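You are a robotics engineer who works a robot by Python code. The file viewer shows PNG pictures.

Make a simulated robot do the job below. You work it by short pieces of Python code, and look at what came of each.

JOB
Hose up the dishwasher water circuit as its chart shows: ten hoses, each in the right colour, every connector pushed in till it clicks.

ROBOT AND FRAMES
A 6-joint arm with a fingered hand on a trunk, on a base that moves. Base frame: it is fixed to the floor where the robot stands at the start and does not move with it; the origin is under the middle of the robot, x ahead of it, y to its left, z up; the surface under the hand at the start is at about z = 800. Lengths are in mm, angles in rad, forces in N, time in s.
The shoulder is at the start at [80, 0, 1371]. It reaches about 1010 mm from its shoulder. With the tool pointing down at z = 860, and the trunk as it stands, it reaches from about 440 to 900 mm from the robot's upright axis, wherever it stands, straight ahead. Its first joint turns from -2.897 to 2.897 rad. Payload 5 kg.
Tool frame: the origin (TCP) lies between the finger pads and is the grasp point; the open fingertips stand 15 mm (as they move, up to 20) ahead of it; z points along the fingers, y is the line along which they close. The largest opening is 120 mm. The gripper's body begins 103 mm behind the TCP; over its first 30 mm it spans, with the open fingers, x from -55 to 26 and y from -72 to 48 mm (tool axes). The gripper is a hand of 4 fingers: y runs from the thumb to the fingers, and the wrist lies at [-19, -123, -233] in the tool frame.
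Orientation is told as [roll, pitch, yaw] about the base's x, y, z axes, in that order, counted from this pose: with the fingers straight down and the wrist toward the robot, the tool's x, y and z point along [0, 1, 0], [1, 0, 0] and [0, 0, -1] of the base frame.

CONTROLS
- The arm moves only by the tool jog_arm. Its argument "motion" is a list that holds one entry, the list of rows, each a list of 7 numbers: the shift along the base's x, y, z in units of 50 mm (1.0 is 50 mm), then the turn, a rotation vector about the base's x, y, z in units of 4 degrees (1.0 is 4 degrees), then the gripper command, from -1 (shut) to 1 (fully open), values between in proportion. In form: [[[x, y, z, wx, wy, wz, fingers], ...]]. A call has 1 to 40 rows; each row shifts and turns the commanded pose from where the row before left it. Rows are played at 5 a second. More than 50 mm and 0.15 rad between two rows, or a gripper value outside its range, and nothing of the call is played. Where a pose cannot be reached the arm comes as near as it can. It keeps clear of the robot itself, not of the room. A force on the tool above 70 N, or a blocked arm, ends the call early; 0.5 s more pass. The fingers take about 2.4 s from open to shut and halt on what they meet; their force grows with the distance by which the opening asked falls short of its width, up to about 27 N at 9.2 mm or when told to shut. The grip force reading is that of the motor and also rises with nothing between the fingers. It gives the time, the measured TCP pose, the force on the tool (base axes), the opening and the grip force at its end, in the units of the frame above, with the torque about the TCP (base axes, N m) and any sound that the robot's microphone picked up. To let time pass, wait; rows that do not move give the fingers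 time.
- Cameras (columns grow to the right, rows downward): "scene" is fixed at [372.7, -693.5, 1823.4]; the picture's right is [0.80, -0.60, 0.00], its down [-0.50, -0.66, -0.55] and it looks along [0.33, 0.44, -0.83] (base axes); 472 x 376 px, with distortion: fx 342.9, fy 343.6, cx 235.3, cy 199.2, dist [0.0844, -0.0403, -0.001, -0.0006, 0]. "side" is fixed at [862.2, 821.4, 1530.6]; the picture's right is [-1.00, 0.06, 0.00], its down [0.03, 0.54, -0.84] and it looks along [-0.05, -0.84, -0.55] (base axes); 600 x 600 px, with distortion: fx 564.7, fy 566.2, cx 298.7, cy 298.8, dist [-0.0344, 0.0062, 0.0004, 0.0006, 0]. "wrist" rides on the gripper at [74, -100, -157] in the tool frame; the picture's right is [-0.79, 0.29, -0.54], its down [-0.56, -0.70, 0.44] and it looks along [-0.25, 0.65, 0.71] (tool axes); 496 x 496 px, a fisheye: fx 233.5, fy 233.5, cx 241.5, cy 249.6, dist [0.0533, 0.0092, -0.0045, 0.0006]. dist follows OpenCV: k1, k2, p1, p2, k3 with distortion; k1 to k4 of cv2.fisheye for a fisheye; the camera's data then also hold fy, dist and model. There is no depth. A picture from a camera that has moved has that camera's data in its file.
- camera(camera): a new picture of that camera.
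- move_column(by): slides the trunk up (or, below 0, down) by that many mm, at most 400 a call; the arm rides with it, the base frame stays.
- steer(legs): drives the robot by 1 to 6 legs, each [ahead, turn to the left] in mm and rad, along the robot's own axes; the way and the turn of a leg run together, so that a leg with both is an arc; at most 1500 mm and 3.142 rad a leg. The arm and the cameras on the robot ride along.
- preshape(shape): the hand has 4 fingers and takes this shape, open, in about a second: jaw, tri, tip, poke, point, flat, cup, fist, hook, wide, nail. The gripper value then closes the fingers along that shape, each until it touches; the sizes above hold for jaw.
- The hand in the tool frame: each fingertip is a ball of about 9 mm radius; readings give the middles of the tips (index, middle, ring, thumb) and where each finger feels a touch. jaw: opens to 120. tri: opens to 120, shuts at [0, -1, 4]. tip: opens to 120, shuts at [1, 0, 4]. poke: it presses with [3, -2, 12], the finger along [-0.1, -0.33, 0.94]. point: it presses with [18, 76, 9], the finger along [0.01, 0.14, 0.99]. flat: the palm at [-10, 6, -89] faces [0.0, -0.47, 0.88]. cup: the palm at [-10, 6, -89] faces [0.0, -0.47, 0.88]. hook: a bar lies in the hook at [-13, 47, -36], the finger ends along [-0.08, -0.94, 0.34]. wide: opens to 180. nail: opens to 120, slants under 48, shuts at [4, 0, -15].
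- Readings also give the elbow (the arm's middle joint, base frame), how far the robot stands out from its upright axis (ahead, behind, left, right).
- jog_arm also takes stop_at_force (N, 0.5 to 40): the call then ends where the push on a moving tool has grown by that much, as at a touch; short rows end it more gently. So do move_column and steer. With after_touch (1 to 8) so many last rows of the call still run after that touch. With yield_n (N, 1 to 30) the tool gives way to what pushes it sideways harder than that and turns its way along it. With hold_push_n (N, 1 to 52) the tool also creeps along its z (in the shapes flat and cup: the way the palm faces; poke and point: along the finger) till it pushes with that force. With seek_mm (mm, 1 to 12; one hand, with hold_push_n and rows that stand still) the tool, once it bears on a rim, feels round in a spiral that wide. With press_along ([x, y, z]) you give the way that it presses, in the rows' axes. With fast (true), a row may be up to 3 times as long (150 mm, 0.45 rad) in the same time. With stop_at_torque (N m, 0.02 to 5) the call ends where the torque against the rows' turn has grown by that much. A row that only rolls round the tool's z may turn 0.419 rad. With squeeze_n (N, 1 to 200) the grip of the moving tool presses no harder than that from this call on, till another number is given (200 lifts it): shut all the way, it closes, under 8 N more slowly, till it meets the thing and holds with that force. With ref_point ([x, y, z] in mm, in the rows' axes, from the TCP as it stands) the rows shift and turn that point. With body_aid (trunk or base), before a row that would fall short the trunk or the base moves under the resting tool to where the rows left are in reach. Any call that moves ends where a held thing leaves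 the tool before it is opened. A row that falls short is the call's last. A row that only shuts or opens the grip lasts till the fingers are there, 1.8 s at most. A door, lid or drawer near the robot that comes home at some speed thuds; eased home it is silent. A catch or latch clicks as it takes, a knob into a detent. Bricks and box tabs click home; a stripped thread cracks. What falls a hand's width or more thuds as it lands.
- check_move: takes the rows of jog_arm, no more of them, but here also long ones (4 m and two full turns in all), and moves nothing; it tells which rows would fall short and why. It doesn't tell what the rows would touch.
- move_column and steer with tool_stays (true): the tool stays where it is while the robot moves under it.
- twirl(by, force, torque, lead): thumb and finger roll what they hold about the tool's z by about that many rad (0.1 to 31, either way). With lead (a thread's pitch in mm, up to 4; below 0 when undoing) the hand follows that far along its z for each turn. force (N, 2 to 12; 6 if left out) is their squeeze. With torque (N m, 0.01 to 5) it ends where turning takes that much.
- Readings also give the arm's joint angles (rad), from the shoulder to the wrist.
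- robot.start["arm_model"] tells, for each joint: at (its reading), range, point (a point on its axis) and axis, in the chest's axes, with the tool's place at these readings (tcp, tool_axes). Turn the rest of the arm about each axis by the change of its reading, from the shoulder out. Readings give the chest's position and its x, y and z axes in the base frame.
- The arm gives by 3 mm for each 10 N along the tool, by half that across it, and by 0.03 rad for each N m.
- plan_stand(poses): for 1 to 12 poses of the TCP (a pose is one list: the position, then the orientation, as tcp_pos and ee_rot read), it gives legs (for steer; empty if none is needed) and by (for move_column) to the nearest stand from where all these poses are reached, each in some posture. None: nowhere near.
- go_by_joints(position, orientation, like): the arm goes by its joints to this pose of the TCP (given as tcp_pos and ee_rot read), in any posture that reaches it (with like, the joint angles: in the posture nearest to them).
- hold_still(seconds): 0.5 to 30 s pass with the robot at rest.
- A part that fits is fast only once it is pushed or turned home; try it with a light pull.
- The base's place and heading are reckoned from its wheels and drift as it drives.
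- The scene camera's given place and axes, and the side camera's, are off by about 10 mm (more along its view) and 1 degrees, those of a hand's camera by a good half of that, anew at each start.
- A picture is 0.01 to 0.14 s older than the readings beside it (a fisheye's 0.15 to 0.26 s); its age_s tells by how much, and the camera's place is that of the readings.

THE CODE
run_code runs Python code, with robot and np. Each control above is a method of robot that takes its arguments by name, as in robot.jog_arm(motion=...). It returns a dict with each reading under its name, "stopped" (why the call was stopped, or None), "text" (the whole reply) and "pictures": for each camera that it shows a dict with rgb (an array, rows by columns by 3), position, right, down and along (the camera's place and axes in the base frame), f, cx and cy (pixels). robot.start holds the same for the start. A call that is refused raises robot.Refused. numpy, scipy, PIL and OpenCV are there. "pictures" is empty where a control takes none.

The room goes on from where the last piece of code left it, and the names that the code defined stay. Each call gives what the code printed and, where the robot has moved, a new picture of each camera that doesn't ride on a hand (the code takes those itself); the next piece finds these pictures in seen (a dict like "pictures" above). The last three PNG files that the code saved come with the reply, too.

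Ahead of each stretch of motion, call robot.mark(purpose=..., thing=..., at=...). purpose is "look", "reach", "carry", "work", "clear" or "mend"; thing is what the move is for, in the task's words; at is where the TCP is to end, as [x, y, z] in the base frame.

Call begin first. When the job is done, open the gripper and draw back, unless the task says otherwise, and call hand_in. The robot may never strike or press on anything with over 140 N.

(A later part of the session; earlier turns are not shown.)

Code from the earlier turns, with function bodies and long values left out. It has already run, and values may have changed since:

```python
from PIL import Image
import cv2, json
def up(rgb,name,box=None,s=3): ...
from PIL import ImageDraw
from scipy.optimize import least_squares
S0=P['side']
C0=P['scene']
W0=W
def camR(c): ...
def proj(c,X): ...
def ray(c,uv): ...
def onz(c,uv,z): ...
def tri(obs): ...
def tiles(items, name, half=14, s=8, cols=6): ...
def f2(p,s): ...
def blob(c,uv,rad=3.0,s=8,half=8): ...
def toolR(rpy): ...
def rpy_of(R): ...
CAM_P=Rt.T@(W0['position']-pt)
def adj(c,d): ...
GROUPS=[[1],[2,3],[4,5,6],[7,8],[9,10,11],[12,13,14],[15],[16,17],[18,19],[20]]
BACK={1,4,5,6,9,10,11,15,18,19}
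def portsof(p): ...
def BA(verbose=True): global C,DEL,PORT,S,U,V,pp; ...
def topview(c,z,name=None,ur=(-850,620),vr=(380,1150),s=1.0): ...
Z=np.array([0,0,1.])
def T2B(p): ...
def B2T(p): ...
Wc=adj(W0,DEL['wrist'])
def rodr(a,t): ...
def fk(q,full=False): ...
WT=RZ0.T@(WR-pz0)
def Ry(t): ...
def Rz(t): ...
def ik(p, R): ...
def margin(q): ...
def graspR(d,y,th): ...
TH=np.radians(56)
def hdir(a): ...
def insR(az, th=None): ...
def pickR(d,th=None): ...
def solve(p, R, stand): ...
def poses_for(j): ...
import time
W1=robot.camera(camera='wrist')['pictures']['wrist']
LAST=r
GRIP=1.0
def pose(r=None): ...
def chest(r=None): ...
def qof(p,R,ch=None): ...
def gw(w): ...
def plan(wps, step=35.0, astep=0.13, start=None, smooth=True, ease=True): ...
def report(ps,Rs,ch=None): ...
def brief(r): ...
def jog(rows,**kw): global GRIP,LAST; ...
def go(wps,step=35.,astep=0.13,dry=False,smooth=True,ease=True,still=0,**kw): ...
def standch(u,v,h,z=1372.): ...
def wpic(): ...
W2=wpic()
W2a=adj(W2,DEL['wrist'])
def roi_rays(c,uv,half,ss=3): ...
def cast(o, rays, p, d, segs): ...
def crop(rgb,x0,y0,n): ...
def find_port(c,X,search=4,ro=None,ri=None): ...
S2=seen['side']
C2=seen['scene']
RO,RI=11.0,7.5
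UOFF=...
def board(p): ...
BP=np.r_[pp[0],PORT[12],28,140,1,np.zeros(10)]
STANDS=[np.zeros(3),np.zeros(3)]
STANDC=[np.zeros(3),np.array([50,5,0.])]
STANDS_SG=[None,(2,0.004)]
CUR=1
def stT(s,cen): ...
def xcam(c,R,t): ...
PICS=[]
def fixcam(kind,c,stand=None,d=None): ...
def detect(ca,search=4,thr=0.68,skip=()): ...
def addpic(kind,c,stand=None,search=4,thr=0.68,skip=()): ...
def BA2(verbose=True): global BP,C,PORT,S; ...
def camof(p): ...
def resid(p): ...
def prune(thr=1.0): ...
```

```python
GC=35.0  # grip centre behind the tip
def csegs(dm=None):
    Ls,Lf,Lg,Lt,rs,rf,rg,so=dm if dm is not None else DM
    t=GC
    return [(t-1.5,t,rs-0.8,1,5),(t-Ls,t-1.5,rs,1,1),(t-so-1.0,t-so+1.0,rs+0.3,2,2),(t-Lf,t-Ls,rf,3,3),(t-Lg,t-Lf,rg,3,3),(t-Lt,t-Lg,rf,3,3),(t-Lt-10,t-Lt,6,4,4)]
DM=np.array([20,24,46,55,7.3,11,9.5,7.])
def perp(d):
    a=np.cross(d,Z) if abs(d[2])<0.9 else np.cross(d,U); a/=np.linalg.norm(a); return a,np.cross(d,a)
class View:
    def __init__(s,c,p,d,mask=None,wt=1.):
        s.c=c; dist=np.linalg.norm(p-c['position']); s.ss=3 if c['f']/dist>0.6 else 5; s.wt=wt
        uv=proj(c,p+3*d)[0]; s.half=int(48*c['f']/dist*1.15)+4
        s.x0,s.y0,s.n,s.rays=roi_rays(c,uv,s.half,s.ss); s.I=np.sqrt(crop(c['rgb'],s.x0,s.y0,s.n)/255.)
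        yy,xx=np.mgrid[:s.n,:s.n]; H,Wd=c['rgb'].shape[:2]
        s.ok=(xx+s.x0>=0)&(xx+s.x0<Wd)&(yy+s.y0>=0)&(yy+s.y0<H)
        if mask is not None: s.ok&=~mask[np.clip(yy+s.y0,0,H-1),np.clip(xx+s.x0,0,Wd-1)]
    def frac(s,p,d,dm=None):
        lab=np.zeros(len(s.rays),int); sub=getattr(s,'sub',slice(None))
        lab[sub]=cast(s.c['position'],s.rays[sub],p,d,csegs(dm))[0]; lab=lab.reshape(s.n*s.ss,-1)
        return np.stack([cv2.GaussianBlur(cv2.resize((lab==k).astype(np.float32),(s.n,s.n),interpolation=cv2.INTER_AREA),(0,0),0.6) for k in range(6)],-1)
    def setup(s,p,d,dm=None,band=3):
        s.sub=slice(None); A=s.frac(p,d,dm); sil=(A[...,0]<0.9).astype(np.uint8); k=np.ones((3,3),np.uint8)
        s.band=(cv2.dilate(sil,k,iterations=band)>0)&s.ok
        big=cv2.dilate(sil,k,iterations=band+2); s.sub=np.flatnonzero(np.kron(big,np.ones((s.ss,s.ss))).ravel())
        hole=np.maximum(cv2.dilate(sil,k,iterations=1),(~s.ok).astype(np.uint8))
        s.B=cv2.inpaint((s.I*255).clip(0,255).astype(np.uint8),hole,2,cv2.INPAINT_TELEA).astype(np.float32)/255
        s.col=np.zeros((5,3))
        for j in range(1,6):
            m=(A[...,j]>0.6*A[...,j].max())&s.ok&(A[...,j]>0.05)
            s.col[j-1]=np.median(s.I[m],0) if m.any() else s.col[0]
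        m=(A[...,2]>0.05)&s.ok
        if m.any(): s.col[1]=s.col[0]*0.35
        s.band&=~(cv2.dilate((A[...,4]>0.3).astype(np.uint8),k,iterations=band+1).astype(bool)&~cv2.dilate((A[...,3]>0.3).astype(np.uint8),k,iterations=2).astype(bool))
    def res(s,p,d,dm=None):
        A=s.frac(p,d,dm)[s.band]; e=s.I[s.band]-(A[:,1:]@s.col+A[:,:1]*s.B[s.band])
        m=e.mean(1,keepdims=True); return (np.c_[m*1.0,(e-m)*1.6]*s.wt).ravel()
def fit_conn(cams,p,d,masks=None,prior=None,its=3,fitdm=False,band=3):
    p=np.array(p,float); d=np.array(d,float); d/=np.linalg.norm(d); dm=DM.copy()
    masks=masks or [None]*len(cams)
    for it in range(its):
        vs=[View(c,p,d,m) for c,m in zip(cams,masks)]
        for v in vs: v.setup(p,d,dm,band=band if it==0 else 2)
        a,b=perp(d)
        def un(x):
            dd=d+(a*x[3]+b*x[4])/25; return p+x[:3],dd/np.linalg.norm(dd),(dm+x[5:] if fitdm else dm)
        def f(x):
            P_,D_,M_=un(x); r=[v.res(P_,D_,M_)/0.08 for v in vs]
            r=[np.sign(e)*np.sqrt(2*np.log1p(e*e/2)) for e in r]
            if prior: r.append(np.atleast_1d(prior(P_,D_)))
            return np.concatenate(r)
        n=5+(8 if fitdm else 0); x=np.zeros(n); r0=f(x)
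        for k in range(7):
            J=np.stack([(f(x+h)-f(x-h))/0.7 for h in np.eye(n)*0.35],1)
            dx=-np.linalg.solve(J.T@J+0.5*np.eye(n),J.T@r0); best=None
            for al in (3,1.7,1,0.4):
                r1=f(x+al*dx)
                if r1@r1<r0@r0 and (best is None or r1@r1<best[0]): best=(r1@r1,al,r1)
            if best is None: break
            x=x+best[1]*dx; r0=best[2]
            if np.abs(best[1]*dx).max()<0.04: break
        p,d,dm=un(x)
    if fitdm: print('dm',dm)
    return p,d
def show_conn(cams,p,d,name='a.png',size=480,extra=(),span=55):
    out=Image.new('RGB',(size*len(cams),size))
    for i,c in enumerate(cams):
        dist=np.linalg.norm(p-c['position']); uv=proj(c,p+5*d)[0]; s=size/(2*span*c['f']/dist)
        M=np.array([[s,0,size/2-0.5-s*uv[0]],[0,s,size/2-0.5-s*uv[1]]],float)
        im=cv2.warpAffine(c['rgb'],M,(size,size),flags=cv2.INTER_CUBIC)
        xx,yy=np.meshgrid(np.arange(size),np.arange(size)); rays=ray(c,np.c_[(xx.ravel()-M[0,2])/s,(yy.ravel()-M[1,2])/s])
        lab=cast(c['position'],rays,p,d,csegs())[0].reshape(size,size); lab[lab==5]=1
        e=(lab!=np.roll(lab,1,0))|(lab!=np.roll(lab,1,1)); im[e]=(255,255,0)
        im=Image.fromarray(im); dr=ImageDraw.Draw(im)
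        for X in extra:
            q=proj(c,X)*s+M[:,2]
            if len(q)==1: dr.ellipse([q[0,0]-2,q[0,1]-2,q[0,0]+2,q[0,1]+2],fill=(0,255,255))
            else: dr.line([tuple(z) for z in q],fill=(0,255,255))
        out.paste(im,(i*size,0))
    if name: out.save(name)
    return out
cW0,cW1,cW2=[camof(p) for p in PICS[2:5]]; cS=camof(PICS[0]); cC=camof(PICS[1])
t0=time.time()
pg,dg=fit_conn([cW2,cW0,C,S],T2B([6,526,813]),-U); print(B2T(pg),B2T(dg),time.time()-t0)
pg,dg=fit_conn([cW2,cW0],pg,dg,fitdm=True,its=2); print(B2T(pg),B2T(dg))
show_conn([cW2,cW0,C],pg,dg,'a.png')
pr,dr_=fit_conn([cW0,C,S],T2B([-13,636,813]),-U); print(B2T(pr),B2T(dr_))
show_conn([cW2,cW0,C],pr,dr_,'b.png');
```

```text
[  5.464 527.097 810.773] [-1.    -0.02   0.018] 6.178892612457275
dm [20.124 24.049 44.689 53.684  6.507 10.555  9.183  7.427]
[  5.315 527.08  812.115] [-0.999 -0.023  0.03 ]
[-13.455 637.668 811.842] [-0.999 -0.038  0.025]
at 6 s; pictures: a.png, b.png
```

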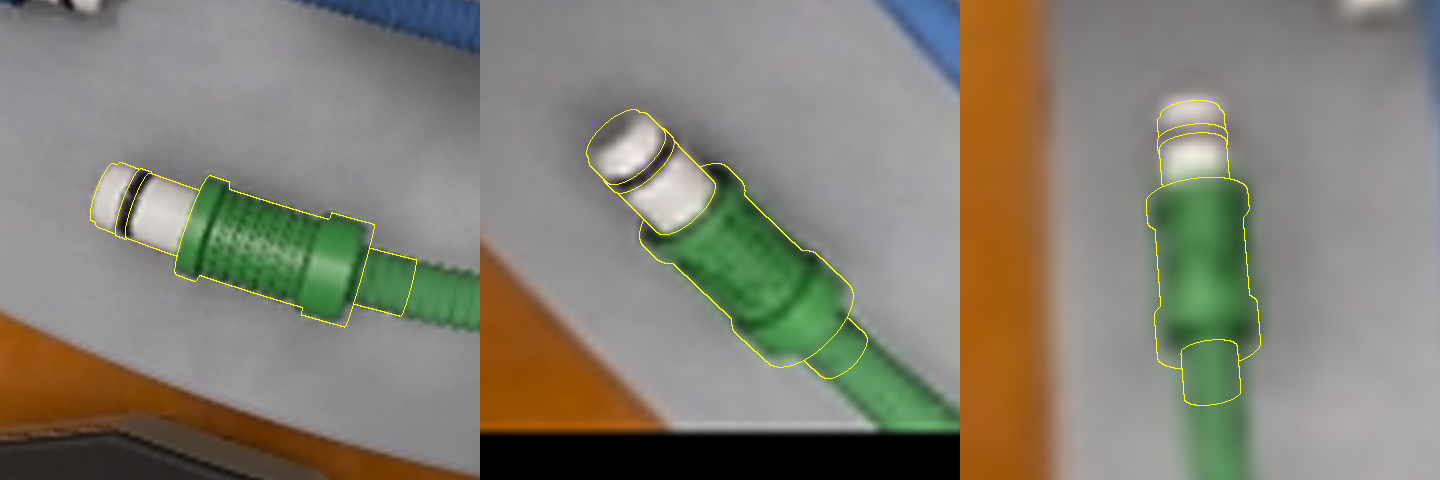

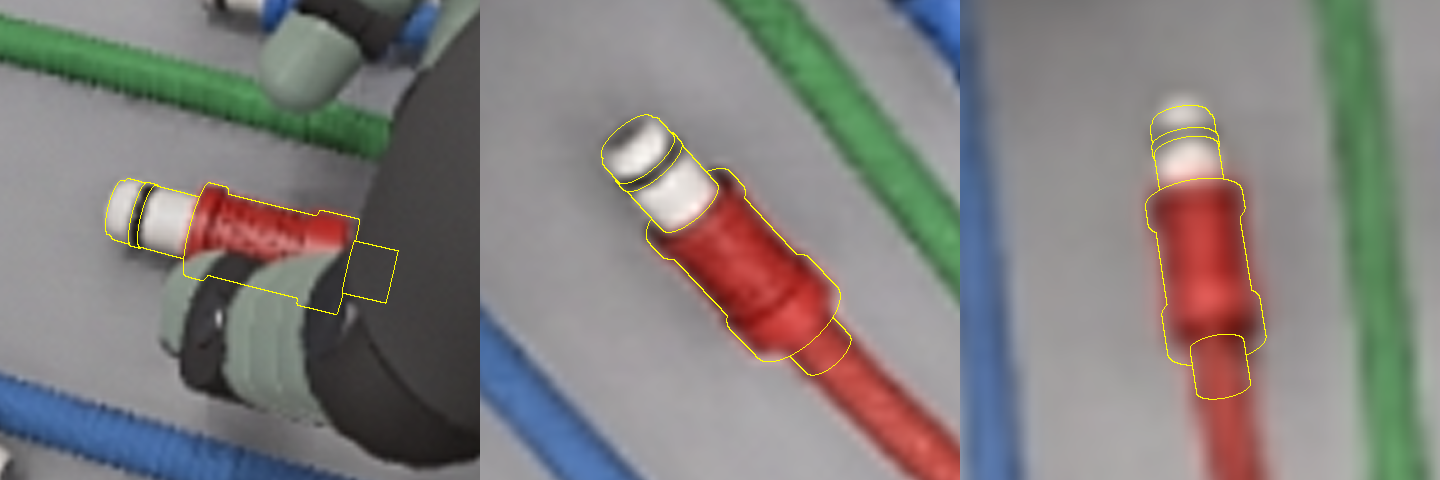

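```python
DM=np.array([20,24,45,54,6.9,10.6,9.1,7.4])
def pose(r=None):
    r=r or LAST; R,t=stT(STANDS[CUR],STANDC[CUR]); return R@np.array(r['tcp_pos'],float)+t,R@toolR(r['ee_rot'])
def chest(r=None):
    r=r or LAST; R,t=stT(STANDS[CUR],STANDC[CUR]); return R@np.array(r['chest position'],float)+t,R@np.array(r['chest axes'],float).T
def jog(rows,**kw):
    global LAST,GRIP
    rows=np.array(rows,float); R,_=stT(STANDS[CUR],STANDC[CUR]); rows[:,:3]=rows[:,:3]@R; rows[:,3:6]=rows[:,3:6]@R
    r=robot.jog_arm(motion=[rows.tolist()],**kw); LAST=r; GRIP=float(rows[-1,6]); brief(r); return r
PIN=np.array([0.9,-0.7,4.4])
dh=dr_.copy(); dh[2]=0; Rp=pickR(dh)
tgt=pr-Rp@PIN-1.5*Rp[:,1]; 
r=go([(tgt+Z*20,Rp,gw(29)),(tgt-Z*4,Rp,gw(29))],step=8,stop_at_force=2.5,ease=False)
p,R=pose(); print('pinch',B2T(p+R@PIN))
W3=wpic(); up(W3['rgb'],'a.png',box=(170,230,330,370),s=6)
```

```text
7 rows; qmin [ 1.01  0.18  1.53  0.75 -1.45 -0.32] qmax [ 1.01  0.2   1.68  0.77 -1.37 -0.21] max dq 0.03
t 8.7 tcp(T) [-11.3 637.9 815.7] F(T) [-0.1  0.3 -0.1] M(T) [-0.01  0.   -0.04] w 28.1 gf 0.0 tips [1.0, 24.1, 5.0] [-0.6, -24.8, 3.9] stopped stopped in row 7: the force on the tool changed by as much as was asked; the commanded pose now lies on the row's line, as far along as the tool got
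   | joints allow a turn about the tool's z of: [1.745, -1.396]
   | stopped in row 7: the force on the tool changed by as much as was asked; the commanded pose now lies on the row's line, as far along as the tool got
   err(T) [-1.   0.9  4.7] rot [-0.002 -0.005 -0.006] q [1.007, 0.19, 0.0, 1.548, 0.77, -1.367, -0.312]
pinch [-14.444 637.081 812.554]
at 9 s; pictures: scene, side, a.png
```

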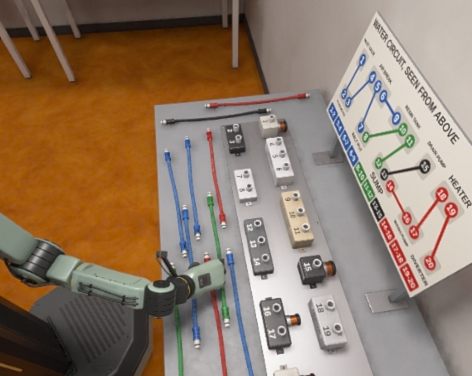

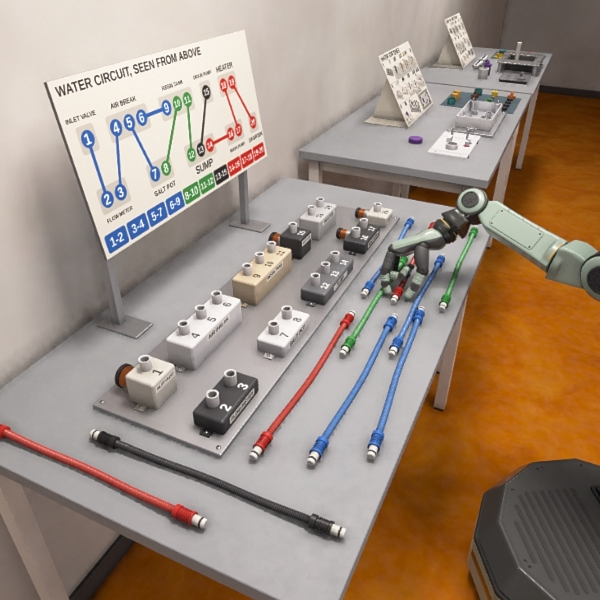

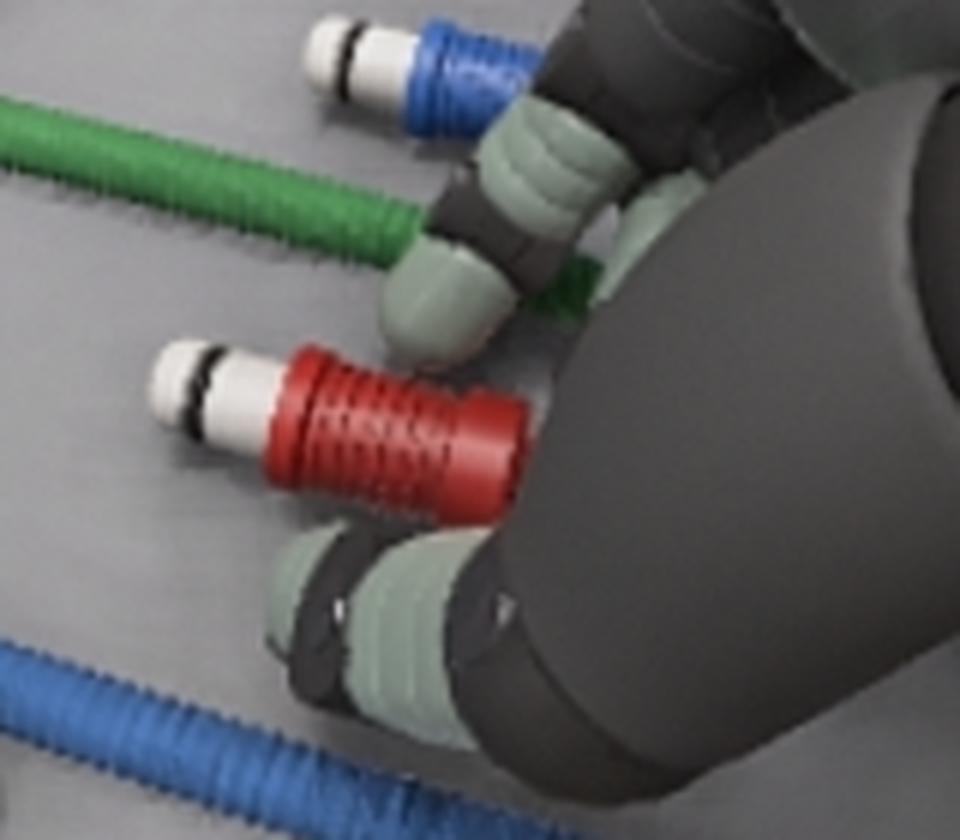

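```python
pW3=addpic('wrist',W3,thr=0.6); BA2(); prune(); cW3=camof(pW3)
def ball(c,X,r=9):
    v=X-c['position']; v/=np.linalg.norm(v); a,b=perp(v); t=np.linspace(0,2*np.pi,40)[:,None]; return X+r*(np.cos(t)*a+np.sin(t)*b)
def tipsW(r=None):
    r=r or LAST; p,R=pose(r); return [p+R@np.array(t) for t in r['fingertips']]
cW0,cW1,cW2=[camof(p) for p in PICS[2:5]]
pr,dr_=fit_conn([cW3,cW0,C],pr,dr_); print(B2T(pr),B2T(dr_))
tp=tipsW(); print(B2T(tp[0]),B2T(tp[3])); p,R=pose(); print('in tool',R.T@(pr-p),R.T@dr_)
show_conn([cW3,fixcam('side',seen['side'])],pr,dr_,'a.png',size=700,extra=[ball(cW3,tp[0]),ball(cW3,tp[3])]);
```

```text
rms 0.41 wrist [ 5.528 -1.865  1.641 -0.005  0.    -0.004] +- [1.52  1.49  3.875 0.002 0.003 0.002] 
board [  -2.063  762.213 -294.218  867.293   27.904  139.766    1.   ] [-102.554  810.558  867.293] +- [3.325 1.738 2.714] 
stands [array([0., 0., 0.]), array([-0.669,  0.847, -0.002])] 
d [[-0.247  0.334  0.658 -0.     0.001  0.001]
 [ 0.163 -0.628 -0.697 -0.001 -0.    -0.001]
 [-0.491  0.265 -0.143  0.    -0.     0.   ]
 [ 0.863 -0.094  0.199  0.    -0.    -0.001]]
[-13.58  637.389 813.017] [-0.998 -0.048  0.032]
[-15.535 661.941 812.237] [-12.041 613.128 812.008]
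in tool [ 0.533 -0.497  3.595] [ 0.846 -0.016  0.533]
at 9 s; pictures: a.png
```

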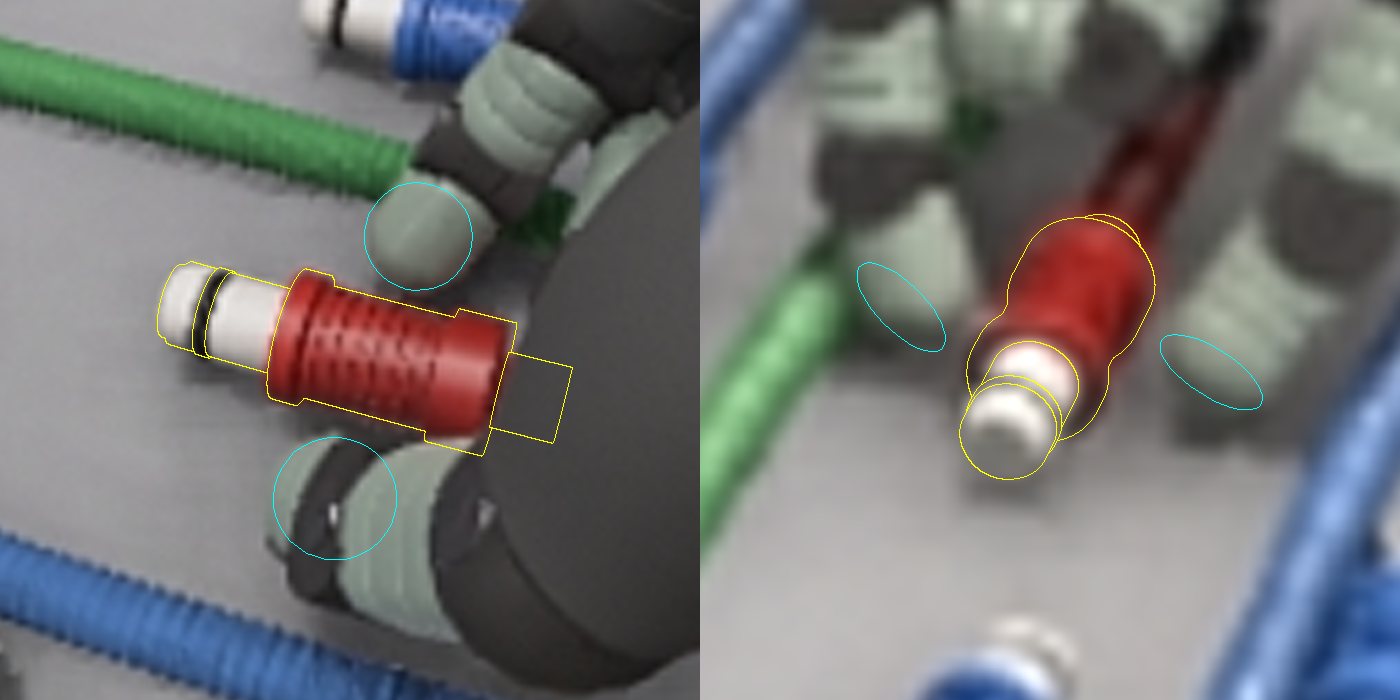

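```python
r=jog([[0,0,0,0,0,0,-1],[0,0,0,0,0,0,-1],[0,0,0,0,0,0,-1]])
W4=wpic(); cW4=fixcam('wrist',W4)
p1,d1=fit_conn([cW4,fixcam('side',robot.camera(camera='side')['pictures']['side'])],pr,dr_); p,R=pose(); print('in tool',R.T@(p1-p),R.T@d1)
tp=tipsW()
show_conn([cW4,fixcam('side',robot.camera(camera='side')['pictures']['side'])],p1,d1,'a.png',size=700,extra=[ball(cW4,tp[0]),ball(cW4,tp[3])]);
```

```text
t 10.2 tcp(T) [-11.2 638.  815.8] F(T) [-0.2  0.4  1.1] M(T) [0.03 0.03 0.03] w 11.8 gf 27.3 tips [2.0, 14.9, 5.5] [-0.3, -16.1, 3.6] stopped None
   | mean force: [0.11, -0.16, -0.03]
   | touch: [[1.6, 9.5, 5.7], -, -, [-1.0, -10.0, 4.1]]
   | joints allow a turn about the tool's z of: [1.745, -1.396]
in tool [ 1.033 -1.024  4.877] [ 0.829 -0.118  0.547]
at 10 s; pictures: scene, side, a.png
```

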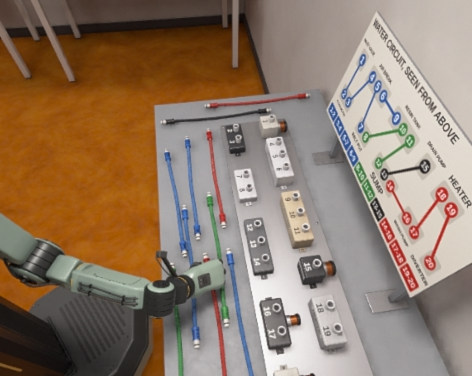

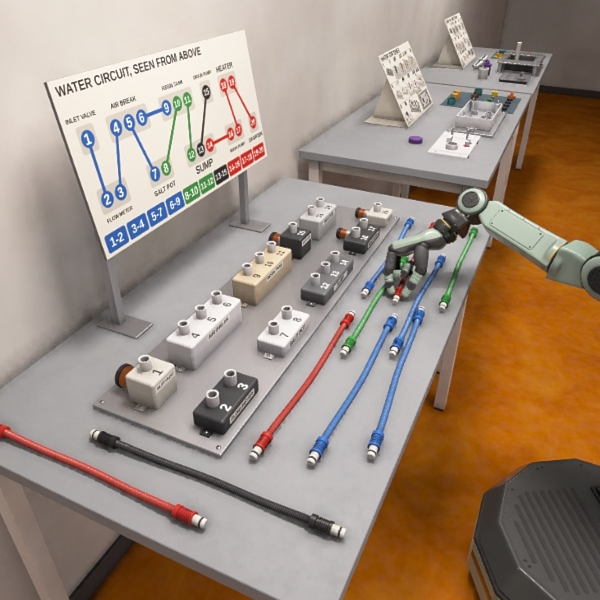

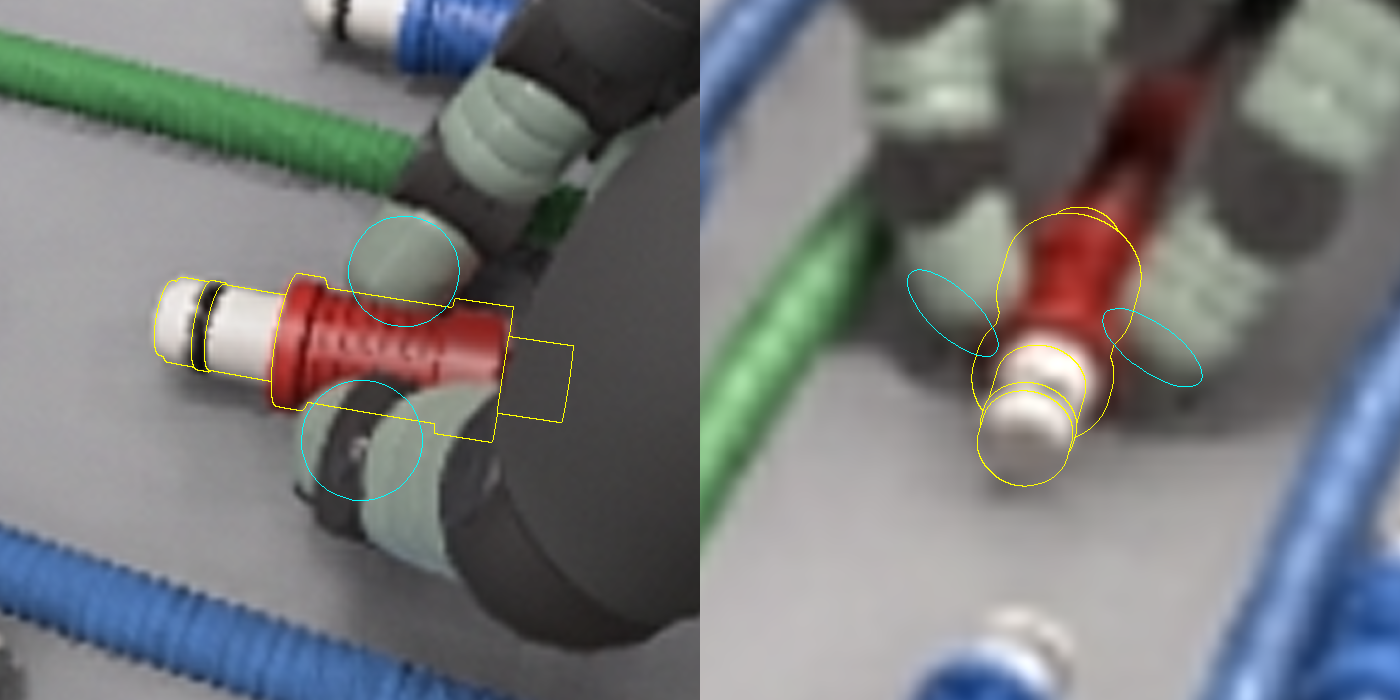

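```python
robot.mark(purpose='carry',thing='red hose to port 19',at=(PORT[19]+[0,0,15]).tolist())
p,R=pose()
def rotT(axis,deg): return rodr(np.array(axis,float)/np.linalg.norm(axis),np.radians(deg))
Rm=rotT(V,15)@insR(180); print(B2T(Rm@np.array([np.sin(TH),0,np.cos(TH)])))
r=go([(p+Z*25,rotT(V,-5)@R,-1),(T2B([60,665,1000]),Rm,-1)],step=22,astep=0.11,still=2)
def pics():
    global cw,cs,cc,rw
    rw=wpic(); cw=fixcam('wrist',rw); cs=fixcam('side',robot.camera(camera='side')['pictures']['side']); cc=fixcam('scene',robot.camera(camera='scene')['pictures']['scene'])
pics(); up(cw['rgb'],'a.png',s=2); up(cs['rgb'],'b.png',box=(300,130,520,330),s=5); up(cc['rgb'],'c.png',box=(130,180,330,376),s=5)
```

```text
[-0.259 -0.    -0.966]
14 rows; qmin [ 0.51  0.18  1.61 -0.57 -1.63 -0.44] qmax [ 0.99  0.28  2.06  0.73 -1.39 -0.18] max dq 0.11
t 14.5 tcp(T) [  59.2  664.9 1001.4] F(T) [-0.6 -0.6 -0.3] M(T) [0.02 0.03 0.02] w 11.7 gf 26.9 tips [2.3, 15.0, 5.9] [-0.5, -15.9, 2.7] stopped None
   | mean force: [0.07, -0.26, -0.14]
   | touch: [[1.5, 9.2, 6.0], -, -, [-0.5, -10.3, 4.8]]
   | joints allow a turn about the tool's z of: [1.745, -0.873]
   err(T) [-0.8 -0.1  1.4] rot [0.008 0.005 0.001] q [0.515, 0.288, 0.0, 2.011, -0.567, -1.541, -0.438]
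at 15 s; pictures: scene, side, a.png, b.png, c.png
```

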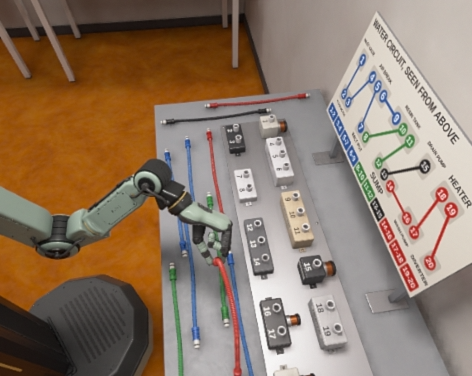

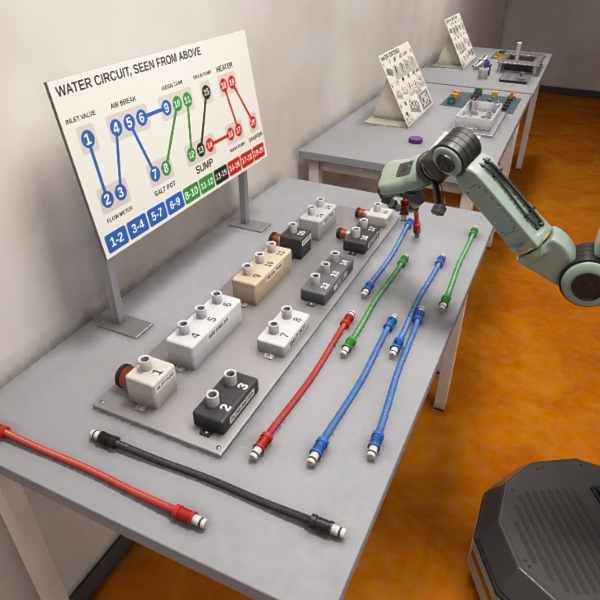

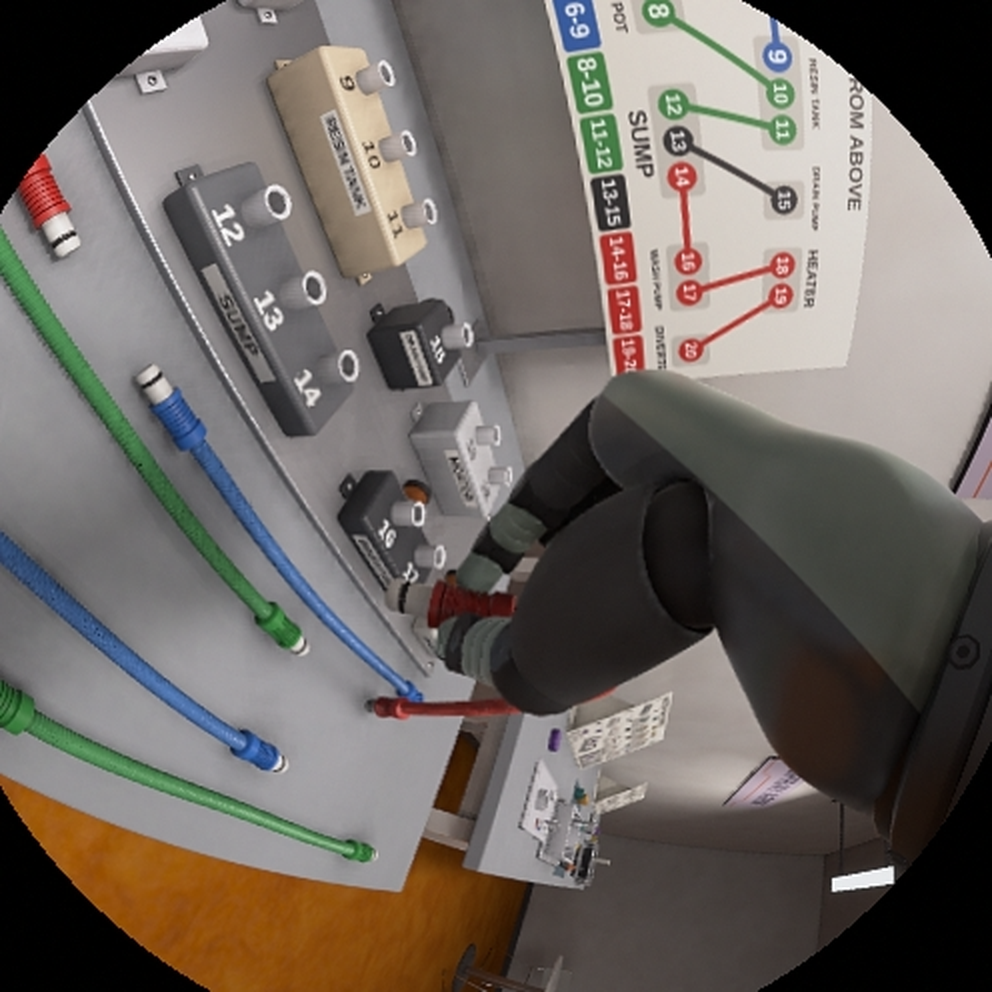

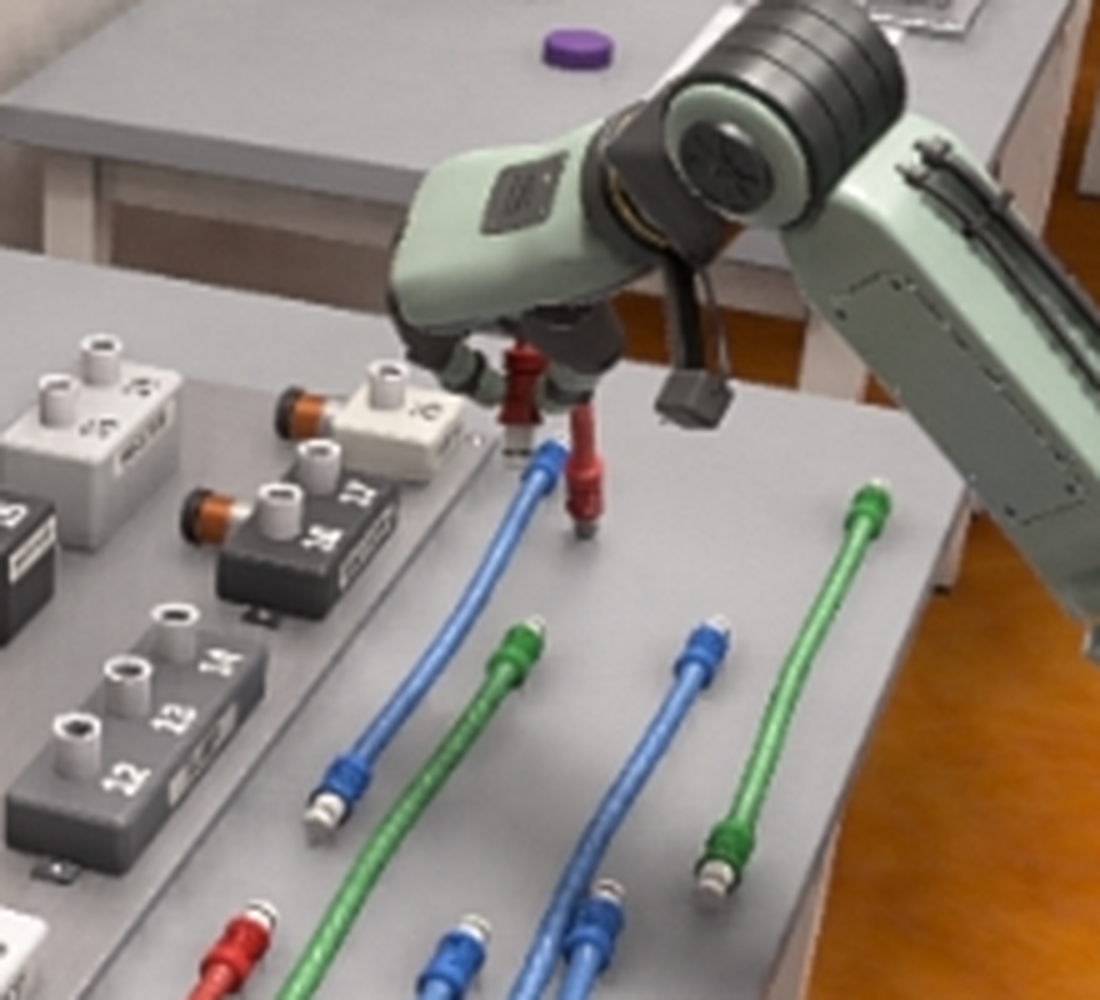

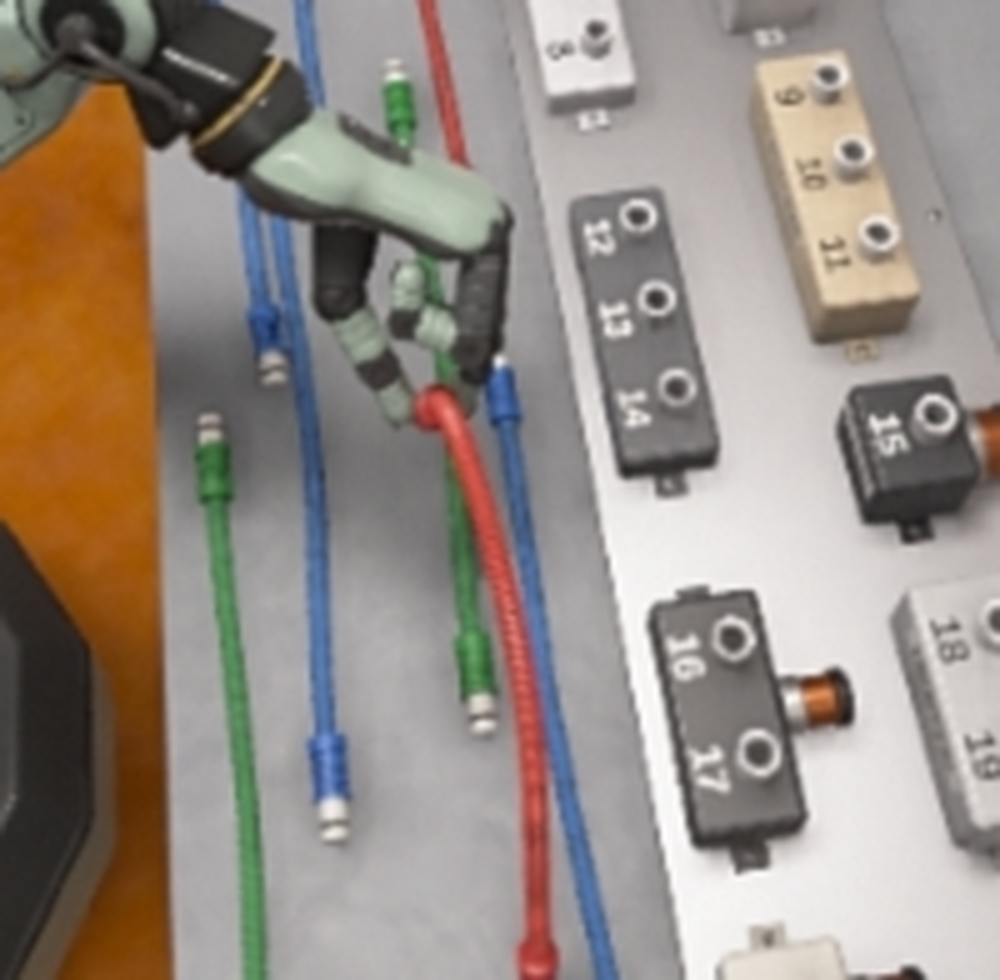

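```python
pk=addpic('wrist',rw,thr=0.65); BA2(); prune(); pics(); cw=camof(pk)
p,R=pose()
def pinch_prior(r=None,wt=1.):
    tp=tipsW(r); mid=(tp[0]+tp[3])/2; ax=tp[0]-tp[3]; ax/=np.linalg.norm(ax)
    return lambda P_,D_: wt*np.r_[(P_-mid)@ax/0.15,(P_-mid)/0.8,D_@ax/0.01]
p1,d1=fit_conn([cw,cs],p+R@np.array([1,-1,4.9]),R@np.array([0.829,-0.118,0.547]),prior=pinch_prior()); print('in tool',R.T@(p1-p),R.T@d1,B2T(p1),B2T(d1))
show_conn([cw,cs,cc],p1,d1,'a.png')
Xt,e=tri([(cw,f2((368,707),2)),(cs,f2((585,533),5)+[300,130])]); print('tip',B2T(Xt),e)
Xc,e=tri([(cw,f2((408,709),2)),(cs,f2((585,458),5)+[300,130]),(cc,f2((539,945),5)+[130,180])]); print('collar',B2T(Xc),e)
d2=(Xt-Xc)/np.linalg.norm(Xt-Xc); p2,d2=fit_conn([cw,cs],Xt-35*d2,d2); print(B2T(p2),B2T(d2))
show_conn([cw,cs,cc],p2,d2,'b.png');
```

```text
rms 0.41 wrist [ 5.352 -1.965  3.977 -0.005  0.001 -0.003] +- [1.131 1.383 1.592 0.002 0.002 0.002] 
board [  -2.062  763.843 -294.49   865.67    27.894  139.774    1.   ] [-103.11   812.123  865.67 ] +- [2.325 1.278 0.947] 
stands [array([0., 0., 0.]), array([-0.869,  0.85 , -0.002])] 
d [[ 0.157 -0.808 -0.675 -0.001 -0.    -0.001]
 [-0.394  0.087  0.047  0.    -0.     0.   ]
 [ 1.    -0.249  0.373 -0.    -0.    -0.001]
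 [-0.193  0.509 -0.292  0.001  0.     0.001]]
in tool [-0.273 -0.435  7.611] [ 0.846 -0.103  0.523] [ 64.582 664.243 995.815] [-0.3   -0.111 -0.948]
tip [325.123 680.073 798.994] [ 0.317 -0.419  0.626  0.321]
collar [297.923 682.209 858.635] [ 0.166 -0.622 -0.18  -0.092 -0.935  0.343]
[312.862 683.044 832.134] [ 0.391 -0.02  -0.92 ]
at 15 s; pictures: a.png, b.png
```

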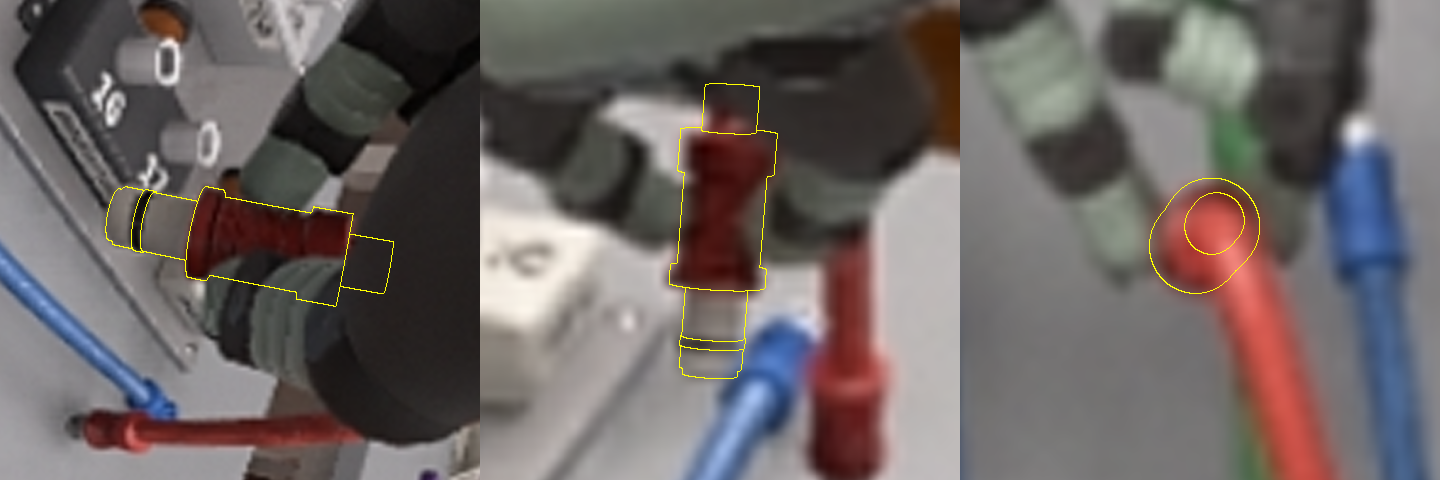

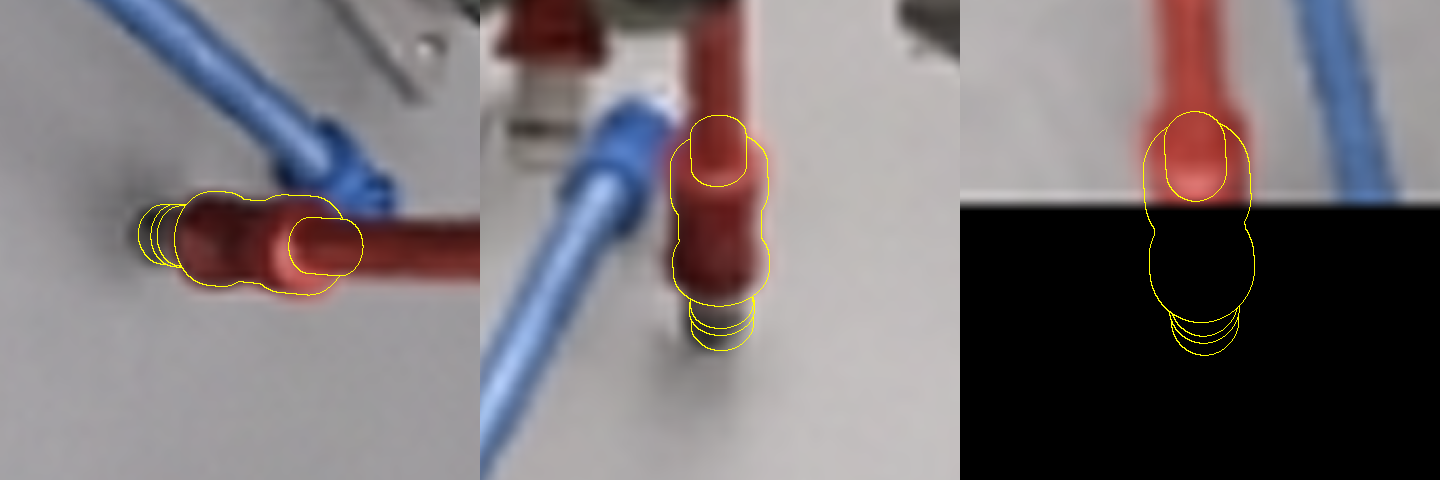

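```python
from scipy.optimize import minimize
LH=360.; N=24; ds=LH/N
def shape2(th,th0):
    # th: N segment angles from vertical up, +1 connector angle
    seg=np.r_[np.full(N,ds),54.]; x=np.r_[0,np.cumsum(seg*np.sin(th))]; z=np.r_[0,np.cumsum(seg*np.cos(th))]; return x,z
def solve2(Lg,mt,th0,tip=None,zmin=None,init=None):
    kk=np.r_[2,np.ones(N-1),2]/ds
    def E(th):
        x,z=shape2(th,th0); zm=(z[1:]+z[:-1])/2
        e=0.5*Lg**3*np.sum(kk*np.diff(np.r_[th0,th])**2)+ds*zm[:-1].sum()+mt*zm[-1]
        if tip is not None: e+=50*((x[-1]-tip[0])**2+(z[-1]-tip[1])**2)
        if zmin is not None: e+=50*np.sum(np.minimum(z-zmin,0)**2)
        return e/1e4
    s=minimize(E,init if init is not None else np.linspace(th0+.2,2.7,N+1),method='BFGS'); x,z=shape2(s.x,th0)
    Rr=None if tip is None else -100*np.array([x[-1]-tip[0],z[-1]-tip[1]])
    return s.x,x,z,Rr
for mt in (50,120,250):
  for Lg in (90,110,130,150,170):
    th,x,z,_=solve2(Lg,mt,np.radians(18)); th2,x2,z2,Rr=solve2(Lg,mt,np.radians(18),tip=(256,-211),init=th)
    print(mt,Lg,'free tip',x[-1].round(),z[-1].round(),'slope',round(np.degrees(th[-1])-90),'| pinned slope',round(np.degrees(th2[-1])-90),'apex',z2.max().round(),'R',Rr.round())
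```

```text
50 90 free tip 98.0 -337.0 slope 89 | pinned slope -1 apex 20.0 R [-67. 137.]
50 110 free tip 146.0 -305.0 slope 85 | pinned slope 64 apex 41.0 R [-75. 203.]
50 130 free tip 207.0 -262.0 slope 76 | pinned slope 67 apex 40.0 R [-46. 115.]
50 150 free tip 275.0 -198.0 slope 62 | pinned slope 68 apex 41.0 R [-16.   4.]
50 170 free tip 337.0 -105.0 slope 43 | pinned slope 68 apex 41.0 R [  16. -132.]
120 90 free tip 86.0 -345.0 slope 90 | pinned slope -2 apex 19.0 R [-58. 188.]
120 110 free tip 123.0 -317.0 slope 88 | pinned slope 62 apex 41.0 R [-84. 276.]
120 130 free tip 170.0 -284.0 slope 83 | pinned slope 66 apex 40.0 R [-51. 185.]
120 150 free tip 225.0 -241.0 slope 74 | pinned slope 67 apex 40.0 R [-18.  72.]
120 170 free tip 282.0 -182.0 slope 61 | pinned slope 68 apex 41.0 R [ 15. -66.]
250 90 free tip 74.0 -354.0 slope 90 | pinned slope -5 apex 18.0 R [-40. 283.]
250 110 free tip 102.0 -331.0 slope 89 | pinned slope 54 apex 41.0 R [-113.  418.]
250 130 free tip 137.0 -305.0 slope 87 | pinned slope 64 apex 40.0 R [-60. 316.]
250 150 free tip 177.0 -274.0 slope 83 | pinned slope 66 apex 40.0 R [-24. 199.]
250 170 free tip 222.0 -237.0 slope 76 | pinned slope 67 apex 40.0 R [13. 57.]
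at 15 s; pictures: none, as the robot has not moved
```

```python
def drive_sim(legs,p=None,R=None,n=6):
    o,Rc=chest(); h=np.arctan2(Rc[1,0],Rc[0,0]); o=o.copy()
    if p is None: p,R=pose()
    for a,t in legs:
        for i in range(n):
            hm=h+t/n/2; o=o+a/n*np.array([np.cos(hm),np.sin(hm),0]); h+=t/n
            q=qof(p,R,(o,rodr(Z,h))); print(B2T(o).round(),round(np.degrees(h-np.arctan2(U[1],U[0]))),None if q is None else q.round(2))
    return o,rodr(Z,h)
ch=drive_sim([[290,0.245]])
# carry poses with the top of the connector leaning toward the front
for pos,az,lean in [((200,800,1090),180,(300,30)),((250,900,1030),185,(285,28)),((247,952,960),190,(285,0)),((247,952,908),190,(285,0))]:
    Rl=rotT(np.cross(Z,hdir(lean[0])),lean[1])@insR(az); print(pos,qof(T2B(pos),Rl,ch),B2T(T2B(pos)+Rl@WT),B2T(T2B(pos)+Rl@CAM_P))
```

```text
[ -51.   84. 1373.] 123 [ 0.62  0.21  2.14 -0.52 -1.56 -0.51]
[ -78.  124. 1373.] 126 [ 0.75  0.14  2.24 -0.45 -1.55 -0.57]
[-107.  163. 1373.] 128 [ 0.9   0.07  2.32 -0.37 -1.54 -0.65]
[-138.  201. 1373.] 130 [ 1.08  0.02  2.39 -0.27 -1.52 -0.74]
[-170.  237. 1373.] 133 [ 1.28 -0.02  2.43 -0.15 -1.51 -0.84]
[-203.  272. 1373.] 135 [ 1.49 -0.03  2.44 -0.01 -1.5  -0.96]
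(200, 800, 1090) [ 1.612  0.303  2.06   0.212 -1.103 -0.805] [  53.297  615.493 1209.185] [  33.322  687.121 1112.357]
(250, 900, 1030) [ 1.538  0.394  1.608  0.239 -0.617 -0.991] [  94.199  705.408 1117.348] [  87.385  779.617 1020.644]
(247, 952, 960) [ 1.421  0.56   1.299 -0.029 -0.751 -1.154] [  88.816  799.343 1106.436] [ 94.028 821.936 986.57 ]
(247, 952, 908) [ 1.421  0.545  1.172 -0.035 -0.609 -1.147] [  88.816  799.343 1054.436] [ 94.028 821.936 934.57 ]
at 15 s; pictures: none, as the robot has not moved
```

```python
def leanR(az,laz,lean): return rotT(np.cross(Z,hdir(laz)),lean)@insR(az)
r=go([(T2B([120,690,1075]),leanR(180,320,25),-1),(T2B([200,790,1100]),leanR(182,285,28),-1)],step=20,astep=0.08,still=3)
pics(); up(cw['rgb'],'a.png',s=2); up(cs['rgb'],'b.png',box=(300,100,520,300),s=4); up(cc['rgb'],'c.png',box=(130,180,330,376),s=4)
```

```text
13 rows; qmin [ 0.53  0.29  1.78 -0.56 -1.54 -0.44] qmax [ 0.75  0.44  2.12 -0.43 -0.94 -0.31] max dq 0.08
t 18.5 tcp(T) [ 201.3  790.1 1100.7] F(T) [-0.5  0.4  0. ] M(T) [0.03 0.04 0.  ] w 11.7 gf 27.3 tips [2.3, 15.0, 5.9] [3.6, -15.7, 3.5] stopped None
   | mean force: [0.31, 0.02, -0.48]
   | touch: [[2.2, 8.6, 5.8], -, -, [1.8, -9.1, 5.7]]
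   | joints allow a turn about the tool's z of: [2.793, -3.142]
   err(T) [1.3 0.1 0.7] rot [-0.001 -0.001 -0.008] q [0.749, 0.436, 0.0, 1.775, -0.567, -0.932, -0.298]
at 19 s; pictures: scene, side, a.png, b.png, c.png
```

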